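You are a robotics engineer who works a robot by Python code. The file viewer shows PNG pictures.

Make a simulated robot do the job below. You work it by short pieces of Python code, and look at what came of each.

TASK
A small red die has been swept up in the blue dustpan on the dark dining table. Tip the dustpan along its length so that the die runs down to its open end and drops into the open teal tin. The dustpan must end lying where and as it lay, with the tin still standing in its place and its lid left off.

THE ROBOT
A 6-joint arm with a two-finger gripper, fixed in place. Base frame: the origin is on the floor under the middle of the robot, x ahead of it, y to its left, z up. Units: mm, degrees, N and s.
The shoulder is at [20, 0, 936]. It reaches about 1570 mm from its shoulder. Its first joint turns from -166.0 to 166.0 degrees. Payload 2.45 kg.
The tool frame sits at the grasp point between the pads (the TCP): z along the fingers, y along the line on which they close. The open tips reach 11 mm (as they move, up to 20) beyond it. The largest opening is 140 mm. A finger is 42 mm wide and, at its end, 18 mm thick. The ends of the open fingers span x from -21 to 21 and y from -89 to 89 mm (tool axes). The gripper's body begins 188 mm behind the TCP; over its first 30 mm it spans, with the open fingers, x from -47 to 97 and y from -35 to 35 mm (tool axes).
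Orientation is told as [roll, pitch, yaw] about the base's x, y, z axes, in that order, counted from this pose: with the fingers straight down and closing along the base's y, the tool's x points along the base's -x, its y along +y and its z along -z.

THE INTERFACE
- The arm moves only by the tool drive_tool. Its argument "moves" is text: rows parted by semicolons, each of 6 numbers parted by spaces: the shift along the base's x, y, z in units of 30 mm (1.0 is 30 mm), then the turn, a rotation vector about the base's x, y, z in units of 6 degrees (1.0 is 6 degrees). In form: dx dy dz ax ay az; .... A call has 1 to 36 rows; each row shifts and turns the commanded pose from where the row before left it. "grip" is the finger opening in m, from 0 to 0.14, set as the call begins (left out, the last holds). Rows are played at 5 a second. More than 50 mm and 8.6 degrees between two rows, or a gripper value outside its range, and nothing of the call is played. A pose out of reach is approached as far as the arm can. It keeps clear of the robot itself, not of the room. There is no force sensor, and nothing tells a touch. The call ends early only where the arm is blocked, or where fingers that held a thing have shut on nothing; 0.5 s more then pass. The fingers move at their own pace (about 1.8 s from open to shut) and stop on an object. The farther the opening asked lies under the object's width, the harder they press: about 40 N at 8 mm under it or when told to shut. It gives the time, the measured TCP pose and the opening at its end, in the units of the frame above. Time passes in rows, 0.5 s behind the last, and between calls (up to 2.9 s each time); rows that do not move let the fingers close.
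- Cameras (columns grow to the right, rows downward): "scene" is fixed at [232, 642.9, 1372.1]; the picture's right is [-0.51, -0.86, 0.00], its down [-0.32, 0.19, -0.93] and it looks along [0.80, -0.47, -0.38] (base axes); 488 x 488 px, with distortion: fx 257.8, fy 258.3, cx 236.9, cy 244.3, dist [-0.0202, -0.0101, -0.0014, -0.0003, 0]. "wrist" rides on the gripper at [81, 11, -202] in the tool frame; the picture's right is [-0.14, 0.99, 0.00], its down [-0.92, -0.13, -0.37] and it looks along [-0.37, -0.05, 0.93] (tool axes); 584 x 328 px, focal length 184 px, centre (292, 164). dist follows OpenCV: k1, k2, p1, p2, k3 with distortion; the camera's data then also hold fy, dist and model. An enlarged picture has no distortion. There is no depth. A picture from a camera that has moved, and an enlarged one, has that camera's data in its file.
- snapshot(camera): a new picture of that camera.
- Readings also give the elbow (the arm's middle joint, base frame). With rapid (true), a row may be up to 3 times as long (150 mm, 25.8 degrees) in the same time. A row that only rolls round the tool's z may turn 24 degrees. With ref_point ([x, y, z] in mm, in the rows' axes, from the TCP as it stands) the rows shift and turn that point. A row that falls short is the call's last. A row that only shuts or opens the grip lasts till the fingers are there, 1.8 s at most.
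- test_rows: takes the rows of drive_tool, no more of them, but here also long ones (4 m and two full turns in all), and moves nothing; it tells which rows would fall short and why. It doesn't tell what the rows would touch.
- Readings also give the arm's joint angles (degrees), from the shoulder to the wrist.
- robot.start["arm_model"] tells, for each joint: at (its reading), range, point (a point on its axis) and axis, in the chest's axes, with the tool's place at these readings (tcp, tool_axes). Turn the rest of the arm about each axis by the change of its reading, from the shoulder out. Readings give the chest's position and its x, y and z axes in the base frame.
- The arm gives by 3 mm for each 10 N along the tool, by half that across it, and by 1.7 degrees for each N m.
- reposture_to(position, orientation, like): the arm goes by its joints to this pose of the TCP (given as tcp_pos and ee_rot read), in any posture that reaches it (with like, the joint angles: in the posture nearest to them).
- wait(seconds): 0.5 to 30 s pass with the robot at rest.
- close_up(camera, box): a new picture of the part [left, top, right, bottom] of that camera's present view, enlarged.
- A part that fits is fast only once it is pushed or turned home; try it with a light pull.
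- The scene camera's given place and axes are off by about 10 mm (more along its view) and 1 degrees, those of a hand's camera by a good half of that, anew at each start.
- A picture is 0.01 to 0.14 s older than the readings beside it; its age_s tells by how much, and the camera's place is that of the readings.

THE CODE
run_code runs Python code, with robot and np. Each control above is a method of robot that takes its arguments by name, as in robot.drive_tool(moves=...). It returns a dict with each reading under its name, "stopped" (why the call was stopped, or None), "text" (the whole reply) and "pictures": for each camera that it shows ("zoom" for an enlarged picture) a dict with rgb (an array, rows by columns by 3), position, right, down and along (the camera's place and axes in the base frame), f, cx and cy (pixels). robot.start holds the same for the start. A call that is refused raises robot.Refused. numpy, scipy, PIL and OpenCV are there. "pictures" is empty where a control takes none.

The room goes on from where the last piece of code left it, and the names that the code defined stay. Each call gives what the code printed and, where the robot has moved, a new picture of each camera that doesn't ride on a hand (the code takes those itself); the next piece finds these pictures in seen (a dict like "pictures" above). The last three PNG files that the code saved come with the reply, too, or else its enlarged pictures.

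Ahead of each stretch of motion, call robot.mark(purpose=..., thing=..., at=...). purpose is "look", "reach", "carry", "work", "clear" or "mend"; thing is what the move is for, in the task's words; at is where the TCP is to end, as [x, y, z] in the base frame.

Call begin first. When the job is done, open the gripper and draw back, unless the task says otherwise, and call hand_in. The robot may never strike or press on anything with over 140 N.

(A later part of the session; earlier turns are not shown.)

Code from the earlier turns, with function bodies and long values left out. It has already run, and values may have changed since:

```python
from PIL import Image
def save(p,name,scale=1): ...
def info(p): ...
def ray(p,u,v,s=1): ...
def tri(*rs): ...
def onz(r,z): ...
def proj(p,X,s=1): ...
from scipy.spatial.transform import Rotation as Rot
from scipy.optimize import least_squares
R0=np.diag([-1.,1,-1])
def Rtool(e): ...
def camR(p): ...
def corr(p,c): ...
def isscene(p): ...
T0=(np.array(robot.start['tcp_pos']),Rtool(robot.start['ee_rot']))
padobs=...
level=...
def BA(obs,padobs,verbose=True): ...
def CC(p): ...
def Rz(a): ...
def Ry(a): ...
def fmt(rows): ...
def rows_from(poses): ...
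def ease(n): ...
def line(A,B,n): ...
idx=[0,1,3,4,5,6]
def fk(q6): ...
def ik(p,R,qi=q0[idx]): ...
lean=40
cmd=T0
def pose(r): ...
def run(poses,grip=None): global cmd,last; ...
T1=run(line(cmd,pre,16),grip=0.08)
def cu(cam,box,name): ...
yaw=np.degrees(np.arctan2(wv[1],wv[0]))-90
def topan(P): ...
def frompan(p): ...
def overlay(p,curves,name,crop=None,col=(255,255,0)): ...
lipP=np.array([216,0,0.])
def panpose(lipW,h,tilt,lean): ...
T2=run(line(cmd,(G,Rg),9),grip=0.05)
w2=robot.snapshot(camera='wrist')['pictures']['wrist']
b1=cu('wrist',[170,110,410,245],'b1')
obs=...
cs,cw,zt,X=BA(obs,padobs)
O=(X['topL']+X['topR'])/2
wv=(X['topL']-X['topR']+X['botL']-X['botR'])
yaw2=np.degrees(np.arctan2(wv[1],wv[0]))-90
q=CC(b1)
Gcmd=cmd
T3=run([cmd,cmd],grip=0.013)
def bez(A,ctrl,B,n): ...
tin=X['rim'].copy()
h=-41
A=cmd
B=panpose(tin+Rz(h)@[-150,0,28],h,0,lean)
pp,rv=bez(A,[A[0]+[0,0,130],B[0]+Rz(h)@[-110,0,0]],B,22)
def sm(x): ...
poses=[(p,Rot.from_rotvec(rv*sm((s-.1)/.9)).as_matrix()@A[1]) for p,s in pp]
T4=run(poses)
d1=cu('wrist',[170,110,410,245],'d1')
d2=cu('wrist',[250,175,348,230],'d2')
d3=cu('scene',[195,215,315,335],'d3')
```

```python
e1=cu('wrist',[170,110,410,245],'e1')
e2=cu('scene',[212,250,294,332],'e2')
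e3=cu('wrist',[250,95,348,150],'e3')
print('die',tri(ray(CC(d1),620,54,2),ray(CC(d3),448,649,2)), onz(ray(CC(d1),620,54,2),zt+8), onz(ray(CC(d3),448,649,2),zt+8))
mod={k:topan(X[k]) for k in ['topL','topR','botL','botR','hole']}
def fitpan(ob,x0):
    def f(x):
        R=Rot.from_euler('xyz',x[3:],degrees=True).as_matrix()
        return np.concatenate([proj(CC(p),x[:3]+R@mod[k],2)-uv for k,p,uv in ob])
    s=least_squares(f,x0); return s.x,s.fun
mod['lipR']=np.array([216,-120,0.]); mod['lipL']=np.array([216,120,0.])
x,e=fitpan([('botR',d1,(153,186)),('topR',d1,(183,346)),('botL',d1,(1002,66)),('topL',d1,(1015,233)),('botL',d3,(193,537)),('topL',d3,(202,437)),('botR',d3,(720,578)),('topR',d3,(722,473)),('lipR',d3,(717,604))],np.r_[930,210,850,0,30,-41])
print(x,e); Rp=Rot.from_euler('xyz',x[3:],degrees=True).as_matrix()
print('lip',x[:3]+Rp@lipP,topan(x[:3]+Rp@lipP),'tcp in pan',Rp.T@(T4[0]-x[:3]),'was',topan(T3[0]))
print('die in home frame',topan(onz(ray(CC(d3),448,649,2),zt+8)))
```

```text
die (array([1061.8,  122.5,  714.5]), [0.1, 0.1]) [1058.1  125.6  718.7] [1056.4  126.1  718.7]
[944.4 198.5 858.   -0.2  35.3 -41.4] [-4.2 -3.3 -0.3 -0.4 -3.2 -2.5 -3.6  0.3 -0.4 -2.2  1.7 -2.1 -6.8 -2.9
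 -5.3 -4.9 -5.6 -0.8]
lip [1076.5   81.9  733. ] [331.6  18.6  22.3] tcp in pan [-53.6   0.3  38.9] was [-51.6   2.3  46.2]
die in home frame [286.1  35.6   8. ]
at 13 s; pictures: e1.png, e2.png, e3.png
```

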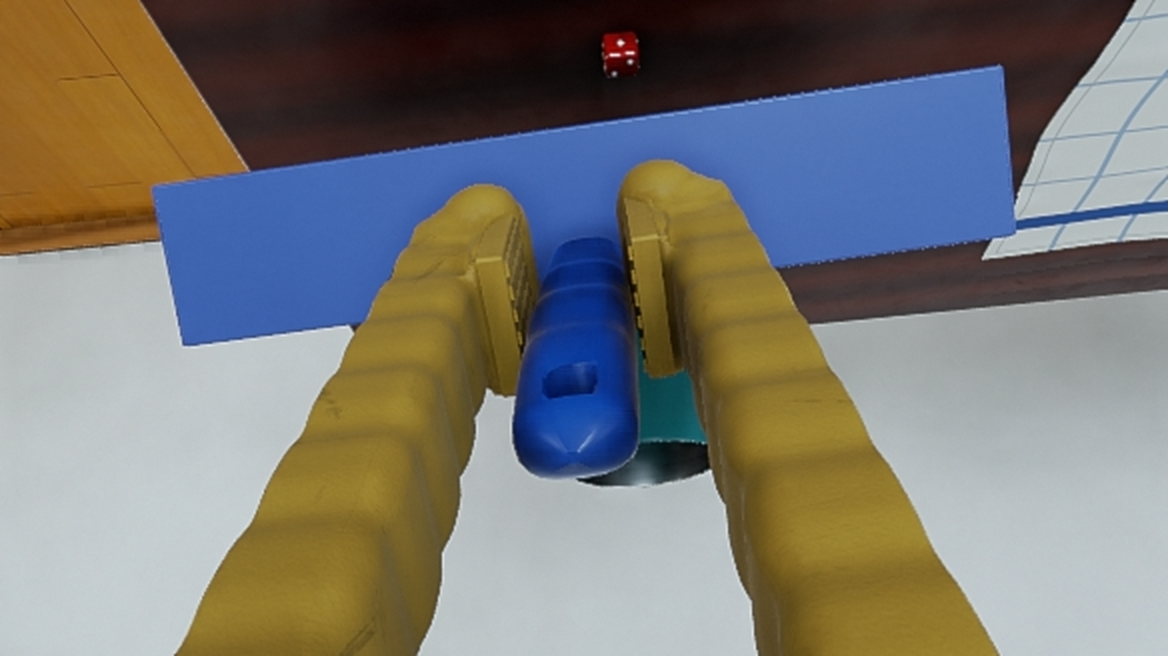

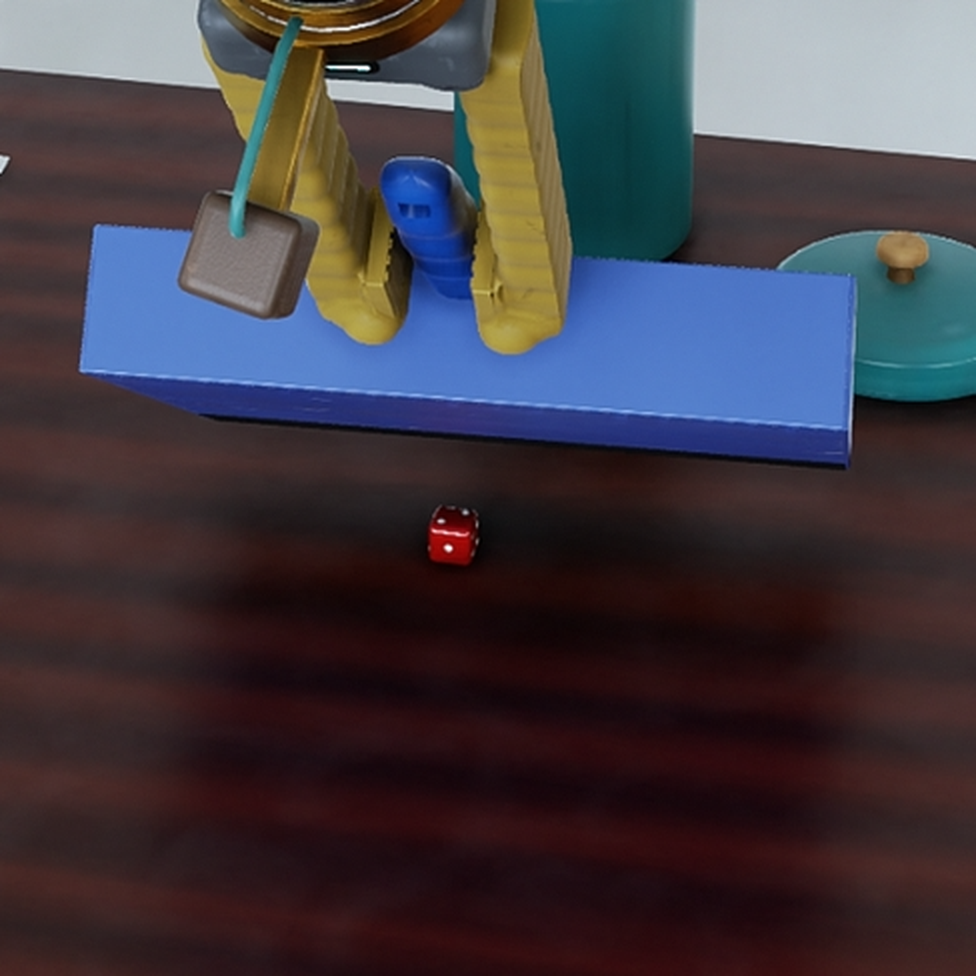

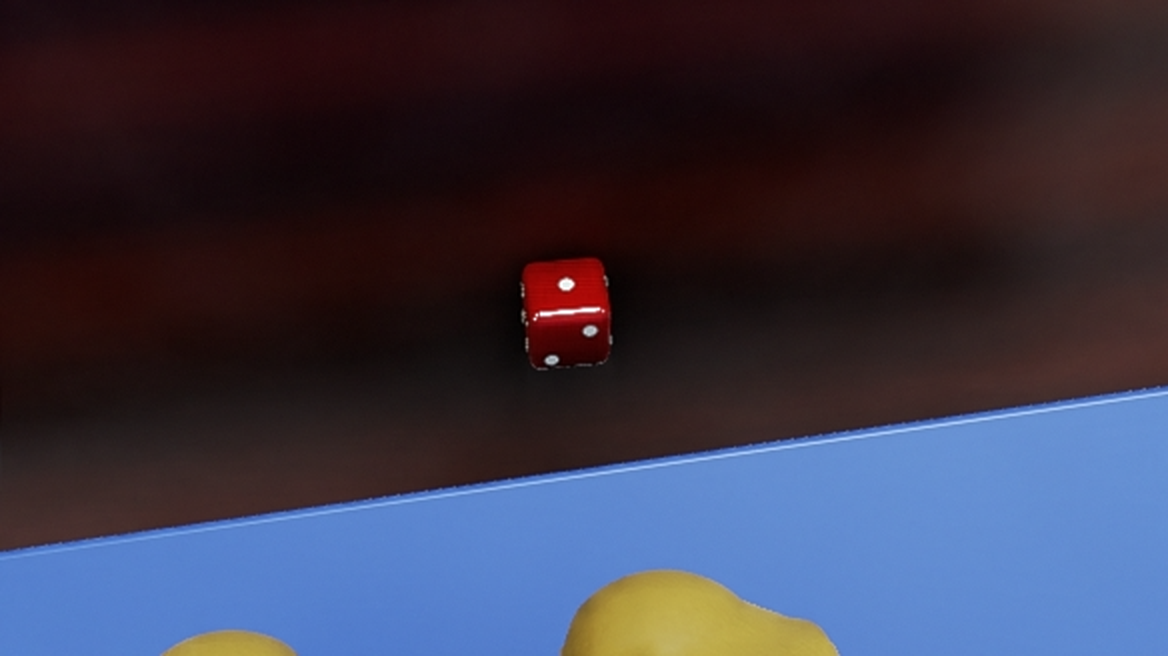

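```python
from scipy.interpolate import CubicSpline, PchipInterpolator
def spline(way,n,rotw=3.0,prof=None):
    P=np.array([w[0] for w in way]); Rr=Rot.from_matrix(np.array([w[1] for w in way]))
    rv=(Rr*Rr[0].inv()).as_rotvec()
    d=np.sqrt(np.sum(np.diff(P,axis=0)**2,1)+(rotw*np.degrees((Rr[1:]*Rr[:-1].inv()).magnitude()))**2)
    u=np.r_[0,np.cumsum(d)]/d.sum()
    fp=PchipInterpolator(u,P); fr=PchipInterpolator(u,rv)
    return [(fp(s),Rot.from_rotvec(fr(s)).as_matrix()@way[0][1]) for s in (ease(n) if prof is None else prof)]
def arc(t):
    v0=lipP-np.array([-51.6,0,46.2]); v1=lipP-np.array([-53.6,0,38.9]); v=v0+(v1-v0)*t/35.3
    return (Gcmd[0]+Rz(yaw)@(v0-Ry(t)@v)+[0,0,1],Gcmd[1])
def between(Ra,Rb,s): return Rot.from_rotvec(Rot.from_matrix(Rb@Ra.T).as_rotvec()*s).as_matrix()@Ra
way=[cmd,(cmd[0]+Rz(yaw)@[-30,-1,12],between(cmd[1],Gcmd[1],.3)),(cmd[0]+Rz(yaw)@[-68,-4,11],between(cmd[1],Gcmd[1],.75))]+[arc(t) for t in (35.3,28,21,14,7,0)]
poses=spline(way,22)
print(np.array([topan(p[0]) for p in poses]))
robot.mark(purpose='mend',thing='blue dustpan',at=poses[-1][0].tolist())
T5=run(poses)
f1=cu('wrist',[170,110,410,245],'f1')
f2=cu('scene',[203,290,289,376],'f2')
```

```text
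[[134.8   7.4 211.6]
 [133.3   7.4 212.5]
 [128.8   7.3 215.2]
 [121.6   7.1 219.1]
 [111.8   6.7 222.7]
 [ 99.6   6.  223.5]
 [ 84.7   4.8 223.3]
 [ 68.7   3.5 222.7]
 [ 53.    2.6 218.3]
 [ 37.3   1.9 206.7]
 [ 22.5   1.4 192.5]
 [  9.1   1.3 178.4]
 [ -2.8   1.4 162.6]
 [-13.5   1.4 146.5]
 [-22.7   1.4 130.4]
 [-30.5   1.4 114.4]
 [-36.7   1.4  99.3]
 [-41.5   1.4  85.4]
 [-45.    1.4  73.1]
 [-47.5   1.4  62.9]
 [-49.2   1.4  55.1]
 [-50.1   1.4  50.2]
 [-50.4   1.4  48.5]]
t: 17.8
tcp_pos: [795.6, 343.3, 759.0]
ee_rot: [0.0, -39.9, -45.2]
finger_gap: 22.0
joint angles: [-39.1, 40.6, 0.0, 109.1, -62.6, 47.3, 135.2]
elbow: [401.8, 311.6, 1438.0]
joints allow a turn about the tool's z of: [30.0, -300.0]
chest position: [-0.7, -22.0, 940.8]
chest axes: [[1.0, 0.0, -0.0001], [0.0, 0.9997, 0.0238], [0.0001, -0.0238, 0.9997]]
err [ 1.   3.1 -0.3] [ 0.1  0.1 -0.1]
at 18 s; pictures: scene, f1.png, f2.png
```

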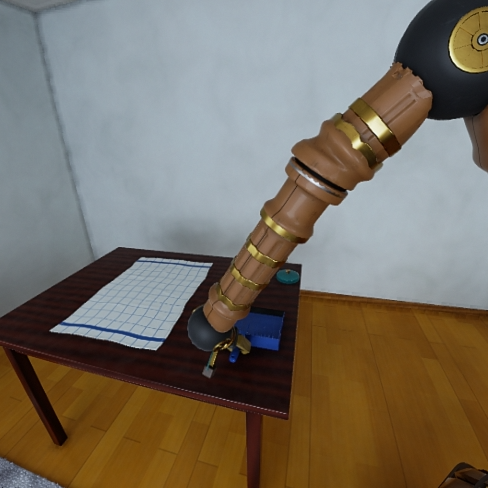

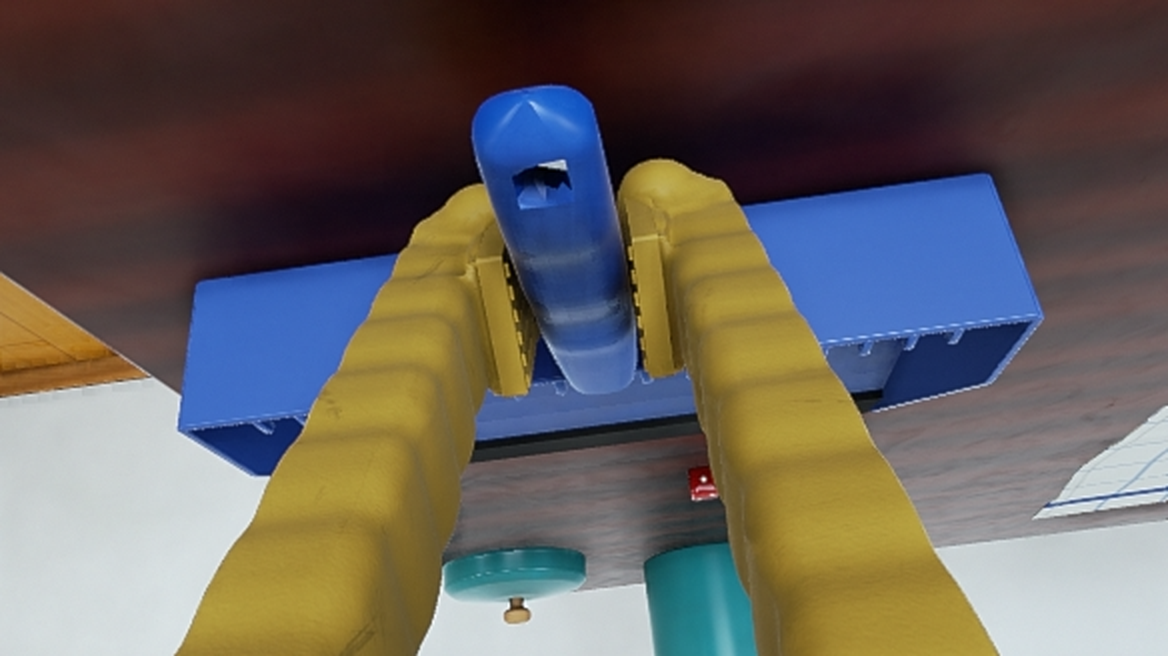

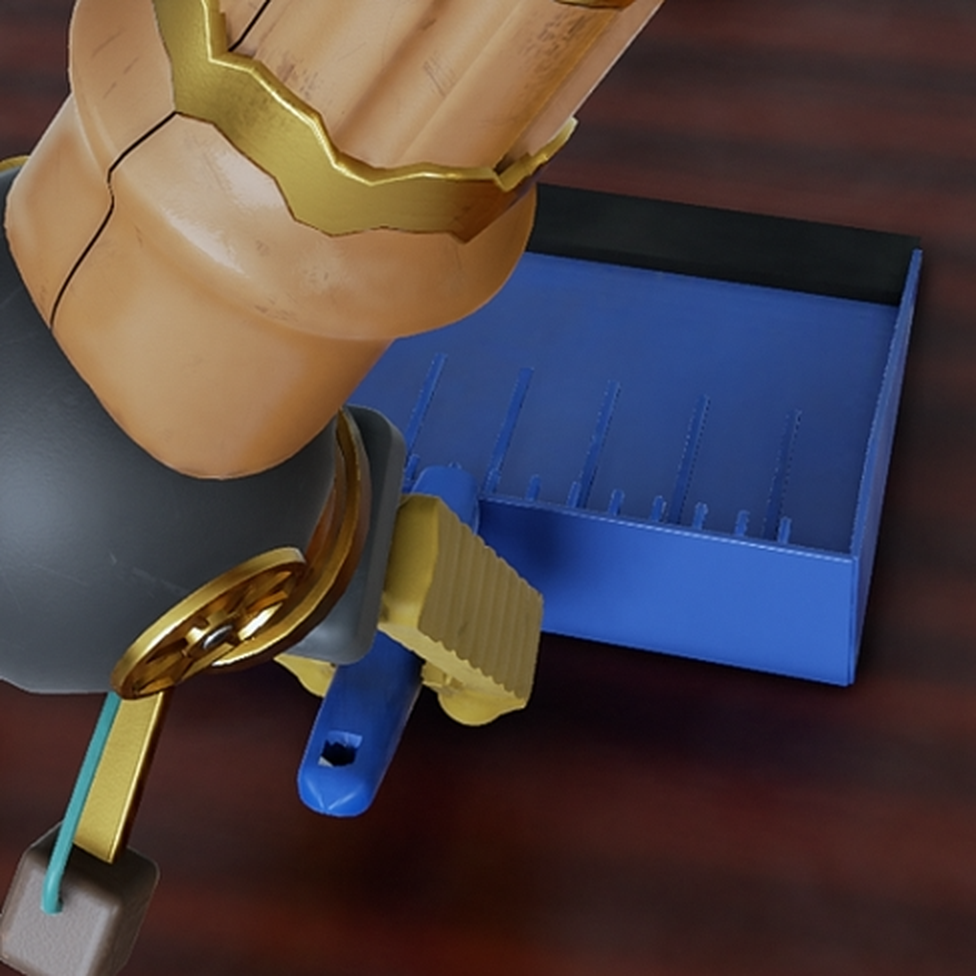

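```python
a=onz(ray(CC(e3),537,316,2),zt+15);b=onz(ray(CC(e3),603,310,2),zt+15); dh=np.degrees(np.arctan2(*(b-a)[[1,0]]))-90; print(dh)
D=np.array([1058,125,zt+8])
Rd=Rz(dh)@R0
way=[cmd,(cmd[0]+Rz(yaw)@[3,0,45],between(cmd[1],Rd,.08)),(cmd[0]+Rz(yaw)@[60,6,78],between(cmd[1],Rd,.3)),(cmd[0]+Rz(yaw)@[230,25,80],between(cmd[1],Rd,.8)),(np.r_[D[:2],zt+75],Rd)]
poses=[cmd]+spline(way,16)
robot.mark(purpose='mend',thing='small red die',at=poses[-1][0].tolist())
T6=run(poses,grip=0.045)
w6=robot.snapshot(camera='wrist')['pictures']['wrist']; save(w6,'w6.png',2)
g1=cu('wrist',[235,130,345,200],'g1')
g2=cu('scene',[210,245,292,327],'g2')
```

```text
-45.65278820979334
t: 22.2
tcp_pos: [1058.4, 126.5, 784.7]
ee_rot: [-0.1, -0.2, -45.5]
finger_gap: 44.9
joint angles: [-8.4, 49.3, 0.0, 73.8, -1.8, 57.0, 54.9]
elbow: [574.8, 80.4, 1357.2]
joints allow a turn about the tool's z of: [120.0, -220.0]
chest position: [-0.7, -22.1, 940.8]
chest axes: [[1.0, 0.0, -0.0002], [0.0, 0.9997, 0.0239], [0.0002, -0.0239, 0.9997]]
err [ 0.4  1.5 -1. ] [-0.2 -0.1  0.2]
at 22 s; pictures: scene, w6.png, g1.png, g2.png
```

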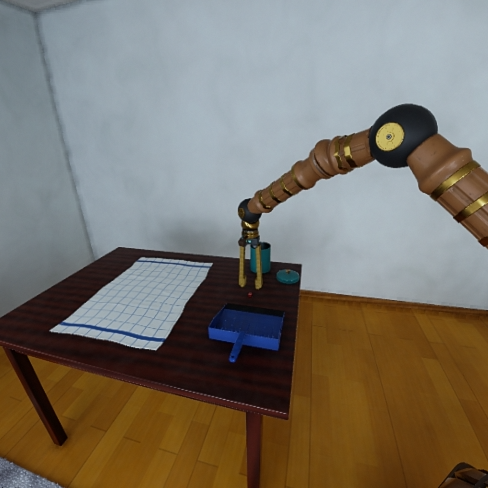

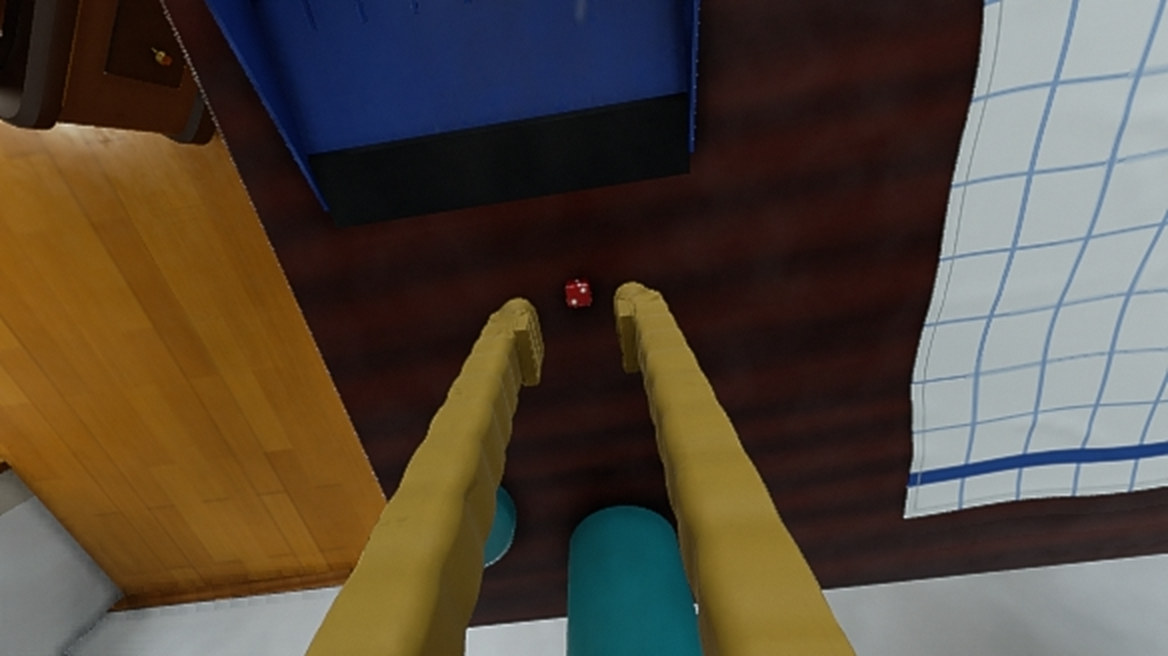

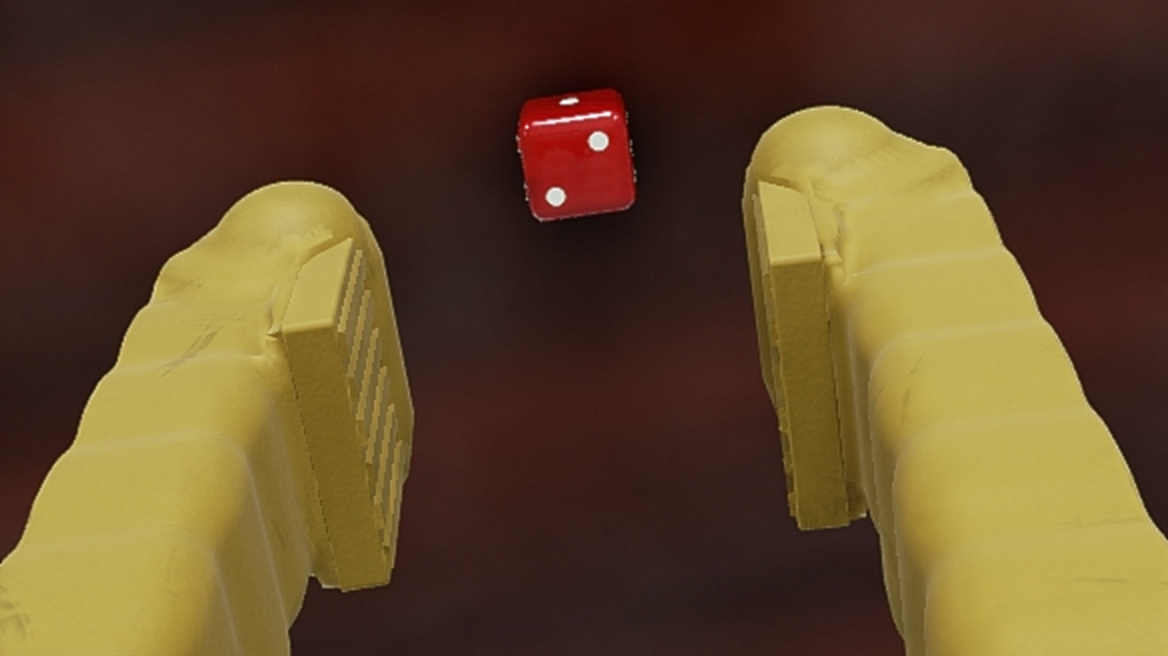

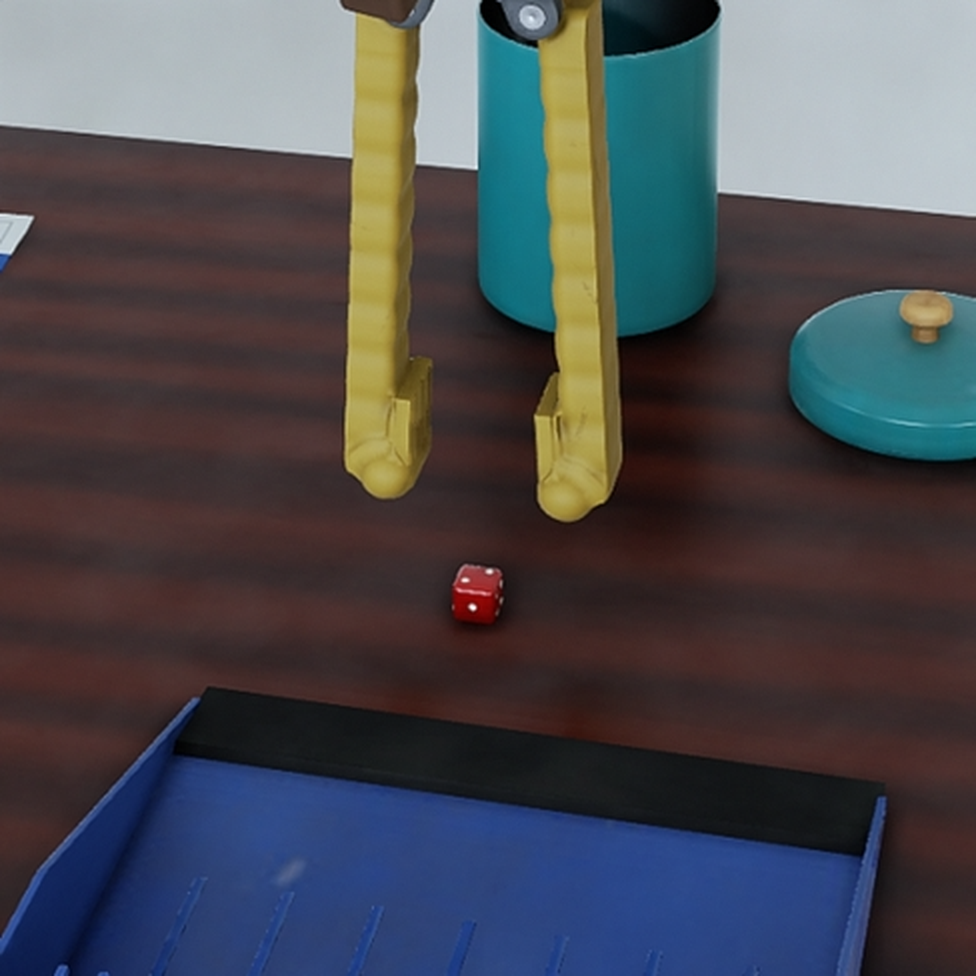

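```python
obs+=[('dA',g1,(598,141)),('dA',g2,(465,580)),('dA',e3,(590,331)),('dB',g1,(555,197)),('dB',g2,(489,571)),('dB',e3,(552,360)),('dC',g1,(569,101)),('dC',g2,(473,607)),('dC',e3,(566,285)),
('c2',w6,(904,518)),('lipL',w6,(689,173)),('lipL',g2,(208,687)),('lipR',w6,(336,226)),('lipR',g2,(884,784)),('rim',d2,(626,362)),('c2',d1,(982,260))]
pad2=[(0,0,s,p,uv) for T,s,p,uv in padobs]
pad2+=[(6,1,(1,-1),g1,(335,323)),(6,1,(-1,-1),g1,(389,583)),(6,1,(1,1),g1,(771,263)),(6,1,(-1,1),g1,(799,529)),(6,1,(1,1),g2,(410,401)),(6,1,(-1,1),g2,(432,359)),(6,1,(1,-1),g2,(535,417)),(6,1,(-1,-1),g2,(552,375))]
Ts={0:T0,1:T1,2:T2,4:T4,6:T6}
def whichT(p): return min(Ts,key=lambda k:np.linalg.norm(Ts[k][0]+Ts[k][1]@[81,11,-202]-p['position']))
def BA2(obs,pad2,ng=2,show=None,tilt=False):
    names=sorted({o[0] for o in obs}); ks=list(Ts)
    X0=[tri(*[ray(CC(p),*uv,2) for k,p,uv in obs if k==n])[0] for n in names]
    x0=np.r_[cs,cw,zt,0,0,16,np.tile([30,-22],ng),np.zeros(6*len(ks)),np.ravel(X0)]
    i0=16+2*ng; i1=i0+6*len(ks)
    wt={id(o[-2]):whichT(o[-2]) for o in obs+pad2 if not isscene(o[-2])}
    def res(x):
        cs,cw,zt=x[:6],x[6:12],x[12]; X=dict(zip(names,x[i1:].reshape(-1,3))); dT=dict(zip(ks,x[i0:i1].reshape(-1,6)))
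        dR={k:Rot.from_rotvec(np.radians(dT[k][3:])).as_matrix() for k in ks}
        out=[];cache={}
        def C(p):
            if id(p) not in cache:
                if isscene(p): q=corr(p,cs)
                else:
                    q=corr(p,cw);k=wt[id(p)]
                    q['position']=Ts[k][0]+dT[k][:3]+dR[k]@(q['position']-Ts[k][0])
                    for a in('right','down','along'): q[a]=dR[k]@q[a]
                cache[id(p)]=q
            return cache[id(p)]
        for k,p,uv in obs: out.append((proj(C(p),X[k],2)-uv)/1.5)
        for k,g,s,p,uv in pad2: out.append((proj(C(p),Ts[k][0]+dT[k][:3]+dR[k]@Ts[k][1]@[x[15]*s[0],x[16+2*g]*s[1],x[17+2*g]],2)-uv)/2.5)
        for k,(d,s) in level.items():
            if k in X: out.append([(X[k][2]-zt-d-np.radians(x[13:15])@(X[k][:2]-[1000,200]))/s])
        out+=[cs/np.array([8,8,14,.8,.8,.8]),cw/np.array([5,5,9,.5,.5,.5]),x[13:15]/(1 if tilt else .01),x[i0:i1]/np.tile([.8,.8,.8,.2,.2,.2],len(ks))]
        return np.concatenate(out)
    s=least_squares(res,x0,loss='soft_l1',f_scale=2); x=s.x; sd=np.sqrt(np.diag(np.linalg.inv(s.jac.T@s.jac)))
    X=dict(zip(names,x[i1:].reshape(-1,3)))
    with np.printoptions(precision=2): print('cs',x[:6],'cw',x[6:12],'zt',x[12:15],sd[12:15],'pad',x[15:i0],'cost',s.cost); print(x[i0:i1].reshape(-1,6))
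    for i,n in enumerate(names):
        if show is None or n in show: print(n,X[n],sd[i1+3*i:i1+3+3*i],[np.linalg.norm(s.fun[2*j:2+2*j]*1.5).round(1).item() for j,o in enumerate(obs) if o[0]==n])
    return x[:6],x[6:12],x[12],X
_=BA2(obs,pad2,show=['dA','rim'],tilt=True)
cs,cw,zt,X=BA2(obs,pad2,show=['dA','dB','dC','rim','hole','topL','topR','lipL','lipR','die','r3','r5','botL','botR'])
```

```text
cs [-8.46 -2.38  3.92 -0.73 -1.1   1.23] cw [3.12 0.7  8.8  0.5  0.39 0.33] zt [715.03   0.04  -0.17] [1.52 0.2  0.3 ] pad [ 15.78  63.05 -28.93  23.07 -23.88] cost 26.23764037001841
[[-0.28  0.12 -0.22 -0.02  0.05 -0.05]
 [ 0.11 -0.65  0.97  0.05  0.01 -0.01]
 [ 0.39  0.3  -0.36  0.03  0.    0.03]
 [-0.24  0.71 -0.24 -0.12  0.06  0.15]
 [-0.03 -0.54 -0.05  0.01 -0.03  0.  ]]
dA [1054.2  136.8  732.3] [0.8 0.9 1.4] [0.1, 0.5, 0.3]
rim [1243.6  -54.6  849.6] [3.1 2.6 2. ] [1.4, 0.6, 0.7, 1.3]
cs [-8.44 -2.55  4.17 -0.75 -1.1   1.24] cw [3.1  0.79 8.81 0.52 0.39 0.34] zt [714.76   0.    -0.  ] [1.42 0.01 0.01] pad [ 15.77  63.03 -28.97  23.07 -23.89] cost 26.43493204413437
[[-0.24  0.12 -0.2  -0.02  0.03 -0.05]
 [ 0.09 -0.68  1.03  0.06  0.01 -0.02]
 [ 0.35  0.34 -0.27  0.05  0.01  0.03]
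 [-0.24  0.7  -0.25 -0.11  0.07  0.14]
 [-0.01 -0.54 -0.17  0.01 -0.04 -0.  ]]
botL [913.3 392.7 716.2] [1.4 1.  1.6] [0.8, 2.2, 1.1, 0.4]
botR [741.4 220.4 715.6] [1.  1.1 1.5] [0.8, 1.1, 0.3, 0.4]
dA [1054.2  136.8  732.1] [0.8 0.9 1.4] [0.1, 0.5, 0.3]
dB [1054.2  126.2  732.1] [0.8 0.9 1.4] [0.3, 0.2, 0.3]
dC [1048.3  137.4  723.9] [0.8 0.9 1.4] [0.6, 1.0, 0.7]
die [885.2 248.7 735.8] [1.3 1.3 1.7] [0.9, 0.7, 0.3]
hole [748.1 386.7 775.3] [1.  1.  1.5] [0.2, 0.9, 0.6, 0.2]
lipL [1066.3  238.9  715.8] [1.2 1.1 1.5] [0.6, 0.3]
lipR [893.9  70.  716.4] [1.2 1.2 1.4] [0.3, 0.2]
r3 [883.  208.2 720.7] [1.4 1.4 1.8] [0.6, 1.3, 0.8]
r5 [924.6 251.8 721.5] [1.6 1.3 1.8] [0.5, 1.3, 1.2]
rim [1243.5  -54.6  849.4] [3.1 2.6 2. ] [1.4, 0.6, 0.8, 1.3]
topL [914.1 391.7 763.2] [1.4 1.  1.5] [0.6, 0.4, 0.5, 0.5]
topR [741.9 221.  763.9] [0.9 1.1 1.4] [0.4, 0.1, 0.2, 0.4]
at 22 s; pictures: none, as the robot has not moved
```

```python
D=(X['dA']+X['dB'])/2
tgt=np.r_[D[:2],zt+21.5]
B=(cmd[0]+tgt-T6[0],cmd[1])
robot.mark(purpose='mend',thing='small red die',at=tgt.tolist())
T7=run(line(cmd,B,6),grip=0.032)
h1=cu('wrist',[235,130,345,200],'h1')
h2=cu('scene',[210,245,292,327],'h2')
```

```text
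t: 23.7
tcp_pos: [1053.8, 131.7, 735.5]
ee_rot: [0.0, -0.2, -45.5]
finger_gap: 31.8
joint angles: [-8.7, 51.1, 0.0, 75.7, -1.9, 53.2, 55.3]
elbow: [587.9, 89.4, 1338.6]
joints allow a turn about the tool's z of: [120.0, -220.0]
chest position: [-0.7, -22.1, 940.8]
chest axes: [[1.0, 0.0, -0.0002], [0.0, 0.9997, 0.0239], [0.0002, -0.0239, 0.9997]]
err [ 0.   1.7 -1.8] [-0.1 -0.1  0.2]
at 24 s; pictures: scene, h1.png, h2.png
```

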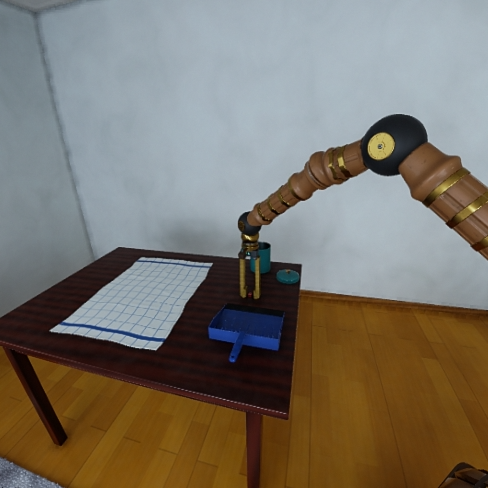

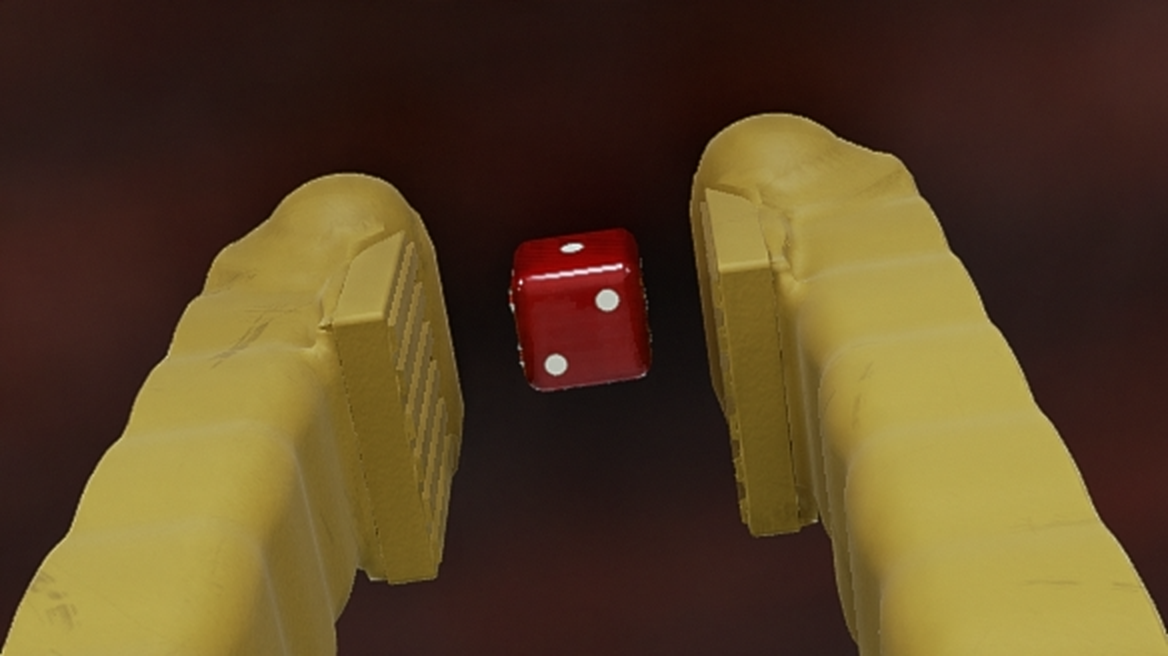

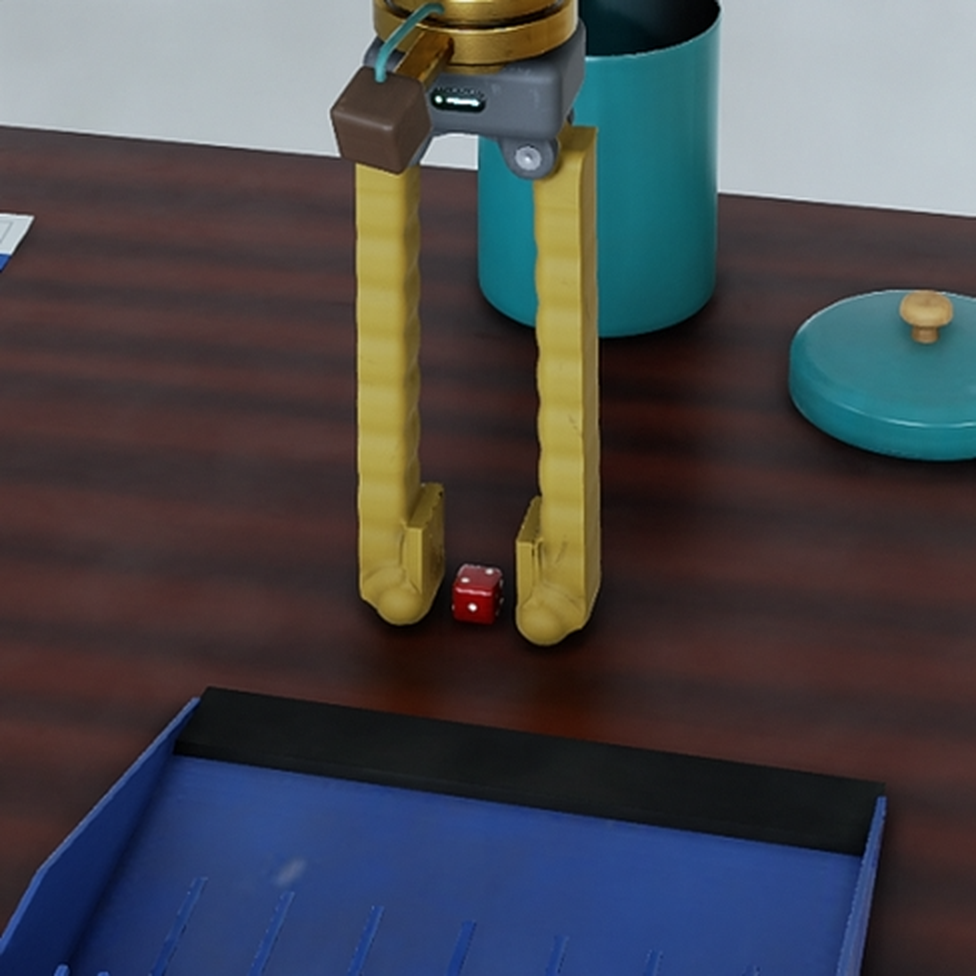

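```python
O=(X['topL']+X['topR'])/2; O[2]=zt
T8=run([cmd,cmd],grip=0.012)
print(last['finger_gap'])
i1=cu('wrist',[235,130,345,200],'i1')
if last['finger_gap']>13:
    sh=X['die']-D+[0.3,0.3,0.8]
    B=(cmd[0]+sh,cmd[1])
    pp,_=bez(cmd,[cmd[0]+[0,0,50],B[0]+[0,0,45]],B,15)
    robot.mark(purpose='mend',thing='small red die',at=(T8[0]+sh).tolist())
    T9=run([(p,cmd[1]) for p,s in pp])
    i2=cu('wrist',[235,130,345,200],'i2')
    i3=cu('scene',[203,290,289,376],'i3')
```

```text
t: 24.7
tcp_pos: [1054.2, 131.9, 735.7]
ee_rot: [0.2, -0.2, -45.5]
finger_gap: 16.1
joint angles: [-8.6, 51.1, 0.0, 75.7, -1.8, 53.2, 55.2]
elbow: [589.8, 86.7, 1337.3]
joints allow a turn about the tool's z of: [120.0, -220.0]
chest position: [-0.7, -22.1, 940.8]
chest axes: [[1.0, 0.0, -0.0002], [0.0, 0.9997, 0.0239], [0.0002, -0.0239, 0.9997]]
err [ 0.4  1.9 -1.6] [-0.  -0.3  0.2]
16.1
t: 28.0
tcp_pos: [885.2, 248.4, 740.4]
ee_rot: [-0.4, 0.2, -45.5]
finger_gap: 16.1
joint angles: [-17.7, 42.0, 0.0, 95.8, -2.1, 42.9, 64.7]
elbow: [497.8, 156.5, 1425.3]
joints allow a turn about the tool's z of: [110.0, -230.0]
chest position: [-0.7, -22.0, 940.8]
chest axes: [[1.0, 0.0, -0.0001], [0.0, 0.9997, 0.0239], [0.0001, -0.0239, 0.9997]]
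err [ 0.1  0.9 -1.4] [-0.1  0.4  0.2]
at 28 s; pictures: scene, i1.png, i2.png, i3.png
```

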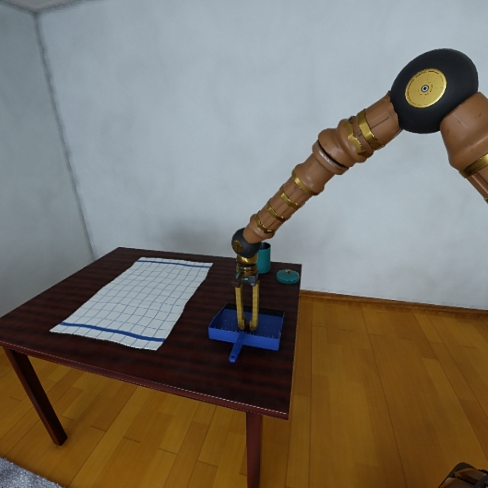

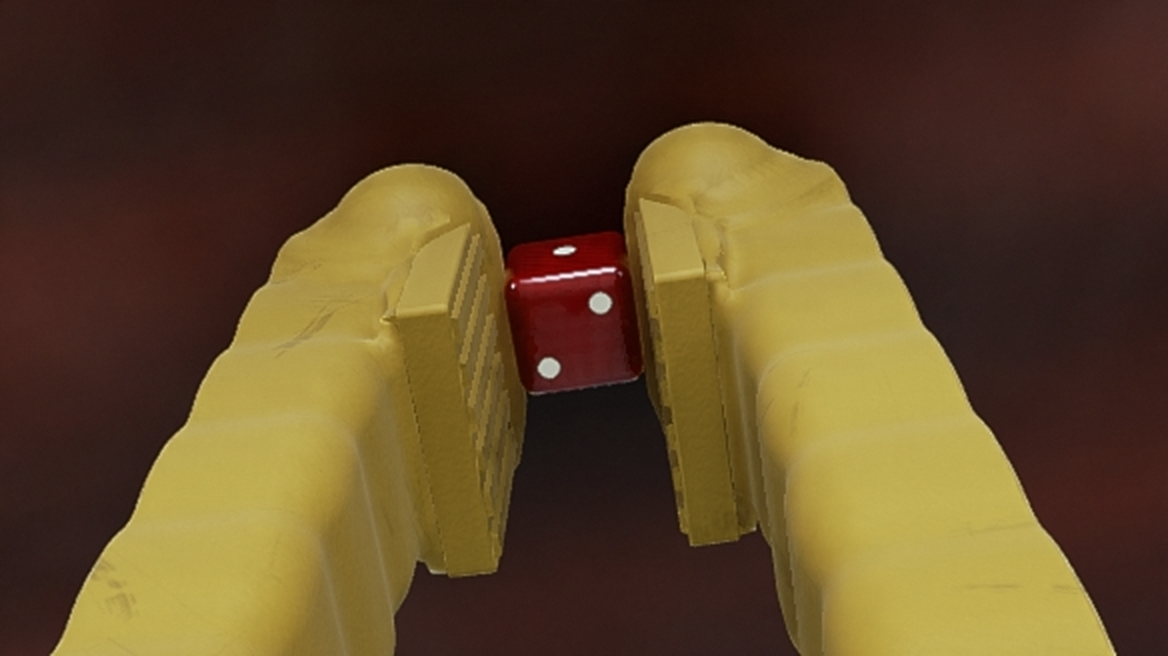

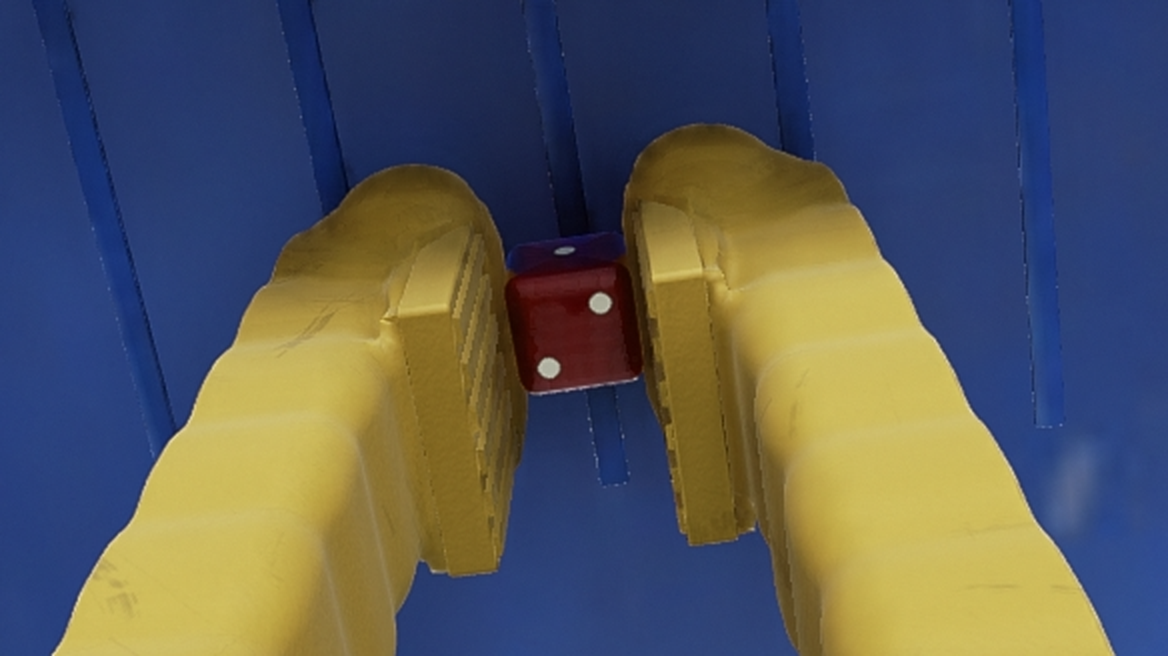

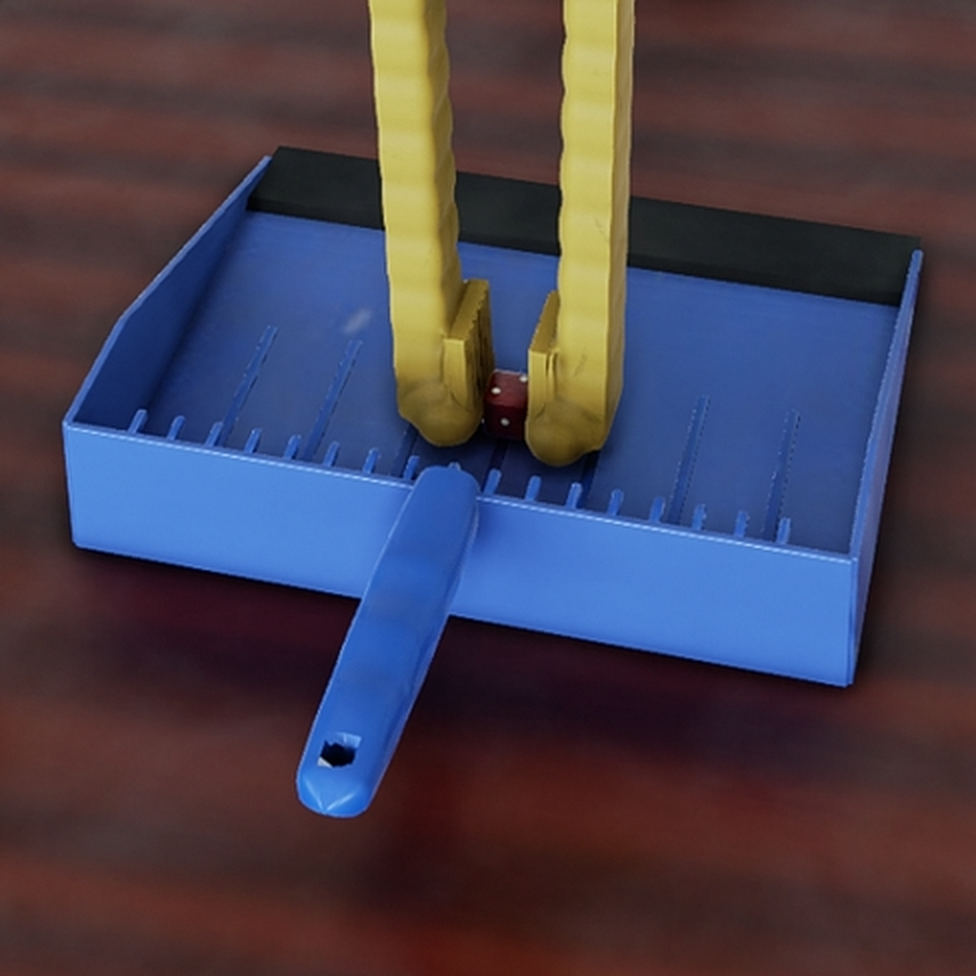

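```python
fk0=fk
Rt=Rot.from_euler('x',1.37,degrees=True).as_matrix()
def fk(q):
    p,R=fk0(q); return Rt@p+[0,0,3],Rt@R
qn=np.array(last['joint angles'])[idx]; print(fk(qn)[0],last['tcp_pos'])
wv=(X['topL']-X['topR']+X['botL']-X['botR']+X['lipL']-X['lipR']); yaw=np.degrees(np.arctan2(wv[1],wv[0]))-90; print(yaw,O,topan(X['hole']),topan(X['lipL']),topan(X['lipR']),topan(X['tc']))
tin=X['rim'].copy()
for roll in (90,-90):
    Rrel=Ry(-84)@R0@Rz(roll); Rh=Rz(yaw)@Rrel
    way=[cmd,(cmd[0]+Rz(yaw)@[-3,0,50],between(cmd[1],Rh,.03)),(frompan([20,0,125]),between(cmd[1],Rh,.25)),(frompan([-130,0,135]),between(cmd[1],Rh,.75)),(frompan([-178,0,98]),between(cmd[1],Rh,.96)),(frompan([-180,0,64]),Rh)]
    poses=spline(way,24); q=qn
    print('roll',roll,'tool x',Rh[:,0],'tool y',Rh[:,1])
    for p in poses[::4]:
        q,e=ik(*p,q); print(topan(p[0]),q,round(e,1))
    gp=np.array([-55,0,50.])
    more=[(frompan(gp),Rh)]+[(tin+Rz(-42)@[-22,0,12]-Rz(-42)@Ry(t)@(lipP-gp),Rz(-42)@Ry(t)@Rrel) for t in (0,15,30,45)]
    for p in more:
        q,e=ik(*p,q); print(' ',p[0],q,round(e,1))
    print(robot.test_rows(moves=fmt(rows_from(poses+more)))['text'], np.abs(rows_from(poses)).max(0))
```

```text
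[884.2 250.5 738.1] [885.2, 248.4, 740.4]
-45.257047380683865 [828.  306.4 714.8] [-113.3   -0.2   60.6] [215.7 121.8   1. ] [ 214.3 -119.6    1.7] [-205.8 -171.6   -2.7]
roll 90 tool x [ 0.7  0.7 -0. ] tool y [ 0.1 -0.1  1. ]
[82.  -0.9 27. ] [-17.5  41.7  95.9  -1.9  42.8  64.5] 0.0
[80.2 -0.9 67.6] [-17.8  38.9  96.5  -2.8  43.4  66.9] 0.0
[ 35.6  -0.2 120.3] [-23.5  31.2 107.4 -22.2  28.3 101.5] 0.0
[-46.4   0.2 131.9] [-37.   30.1 119.  -84.1  34.6 191.7] 0.0
[-128.1    0.   135. ] [-50.5  38.6 118.1 -87.6  64.7 228.3] 0.0
[-177.8   -0.    99.1] [-55.9  50.5 109.4 -79.2  85.5 246.3] 0.0
[-180.   -0.   64.] [-56.   54.8 106.8 -77.7  88.8 251. ] 0.0
  [789.3 345.4 764.8] [-47.2  55.2 108.4 -86.1  85.9 252.6] 0.0
  [1025.8  141.5  911.4] [ -26.1   46.3  103.5 -106.6   74.8  240.1] 0.0
  [1042.2  126.6  979.9] [-23.7  38.   99.6 -93.3  59.3 223.2] 0.0
  [1071.3  100.5 1040.2] [-19.4  33.9  90.5 -70.4  50.2 197.1] 0.0
  [1111.    64.7 1088.4] [-13.8  34.9  76.3 -42.4  52.9 167. ] 0.0
would fall short: row 12, 13, 14, 15, 16, 17, 18, 19, 20, 21, 22, 23, 24, 25, 26, 27, 28, 29 (row 12: joint 6 at its end (1 is at the shoulder); short by 21.0 mm and 8.0 degrees; another posture of the arm reaches the last pose) [0.5 0.5 0.5 0.  1.1 0.8]
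roll -90 tool x [-0.7 -0.7 -0. ] tool y [-0.1  0.1 -1. ]
[82.  -0.9 27. ] [-17.5  41.7  95.9  -1.9  42.8  64.5] 0.0
[80.2 -0.9 67.7] [-18.2  39.7  94.8  -4.2  46.6  65.3] 0.0
[ 35.6  -0.2 120.3] [-26.2  38.4  93.  -21.6  57.4  70.8] 0.0
[-46.4   0.2 131.9] [-38.7  41.2  95.  -43.   69.8  73.7] 0.0
[-128.1    0.   135. ] [-49.5  45.6 100.  -60.7  81.2  71.6] 0.0
[-177.8    0.    99.1] [-55.5  51.6 105.8 -74.4  88.   69.9] 0.0
[-180.    0.   64.] [-56.   54.8 106.8 -77.7  88.8  71. ] 0.0
  [789.3 345.4 764.8] [-47.2  55.2 108.4 -86.1  85.9  72.6] 0.0
  [1025.8  141.5  911.4] [ -26.1   46.3  103.6 -106.6   74.8   60.1] 0.0
  [1042.2  126.6  979.9] [-23.7  38.   99.7 -93.3  59.3  43.2] 0.0
  [1071.3  100.5 1040.2] [-19.4  33.9  90.5 -70.4  50.2  17.1] 0.0
  [1111.    64.7 1088.4] [-13.8  34.9  76.3 -42.4  52.9 -13. ] 0.0
every row is in reach [0.5 0.5 0.5 1.1 0.  0.9]
at 28 s; pictures: scene
```

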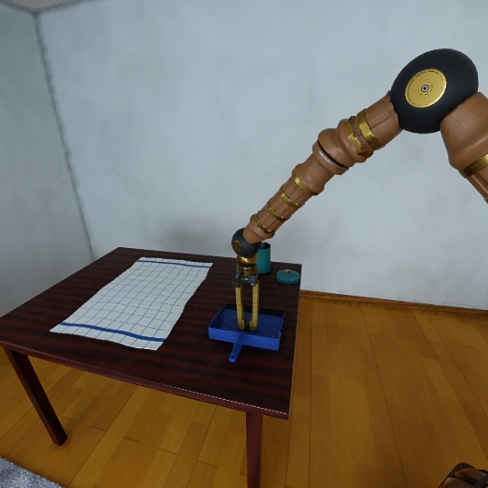

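```python
robot.mark(purpose='reach',thing='blue dustpan',at=poses[-1][0].tolist())
poses=spline(way,21)
T10=run([cmd]+poses,grip=0.04)
w10=robot.snapshot(camera='wrist')['pictures']['wrist']
Image.fromarray(w10['rgb']).resize((1168,656),Image.LANCZOS).save('w10.png')
j1=cu('wrist',[220,100,380,200],'j1')
j2=cu('scene',[180,295,290,405],'j2')
```

```text
Traceback (most recent call last):
  File "code27", line 4, in <module>
    T10=run([cmd]+poses,grip=0.04)
  File "code10", line 9, in run
    last=robot.drive_tool(moves=fmt(rows_from(poses)),**kw)
Refused: row 8 steps farther than a row can; nothing moved
at 28 s; pictures: scene
```

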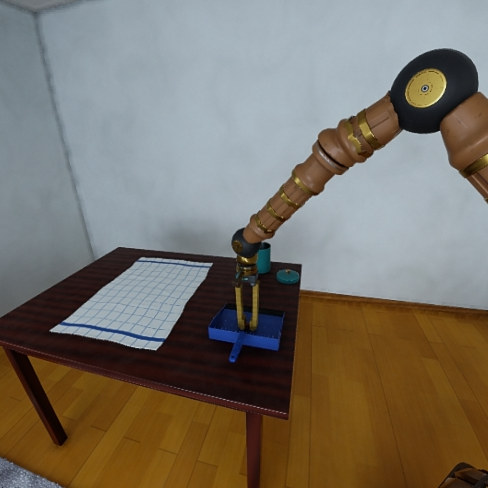

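```python
poses=spline(way,25); print(np.linalg.norm(np.array(rows_from(poses))[:,3:],axis=1).max()*6)
T10=run([cmd]+poses,grip=0.04)
w10=robot.snapshot(camera='wrist')['pictures']['wrist']; save(w10,'w10.png',2)
j1=cu('wrist',[220,100,380,200],'j1')
j2=cu('scene',[180,295,290,405],'j2')
```

```text
7.956398579363237
t: 34.2
tcp_pos: [701.5, 436.6, 777.1]
ee_rot: [-84.2, 0.0, 44.6]
finger_gap: 40.2
joint angles: [-56.2, 55.2, 0.0, 106.6, -77.5, 89.0, 71.2]
elbow: [354.1, 500.3, 1292.1]
joints allow a turn about the tool's z of: [100.0, -240.0]
chest position: [-0.7, -22.0, 940.8]
chest axes: [[1.0, 0.0, -0.0001], [0.0, 0.9997, 0.0238], [0.0001, -0.0238, 0.9997]]
err [ 0.2  2.4 -1.7] [-0.1 -0.1 -0.1]
at 34 s; pictures: scene, w10.png, j1.png, j2.png
```

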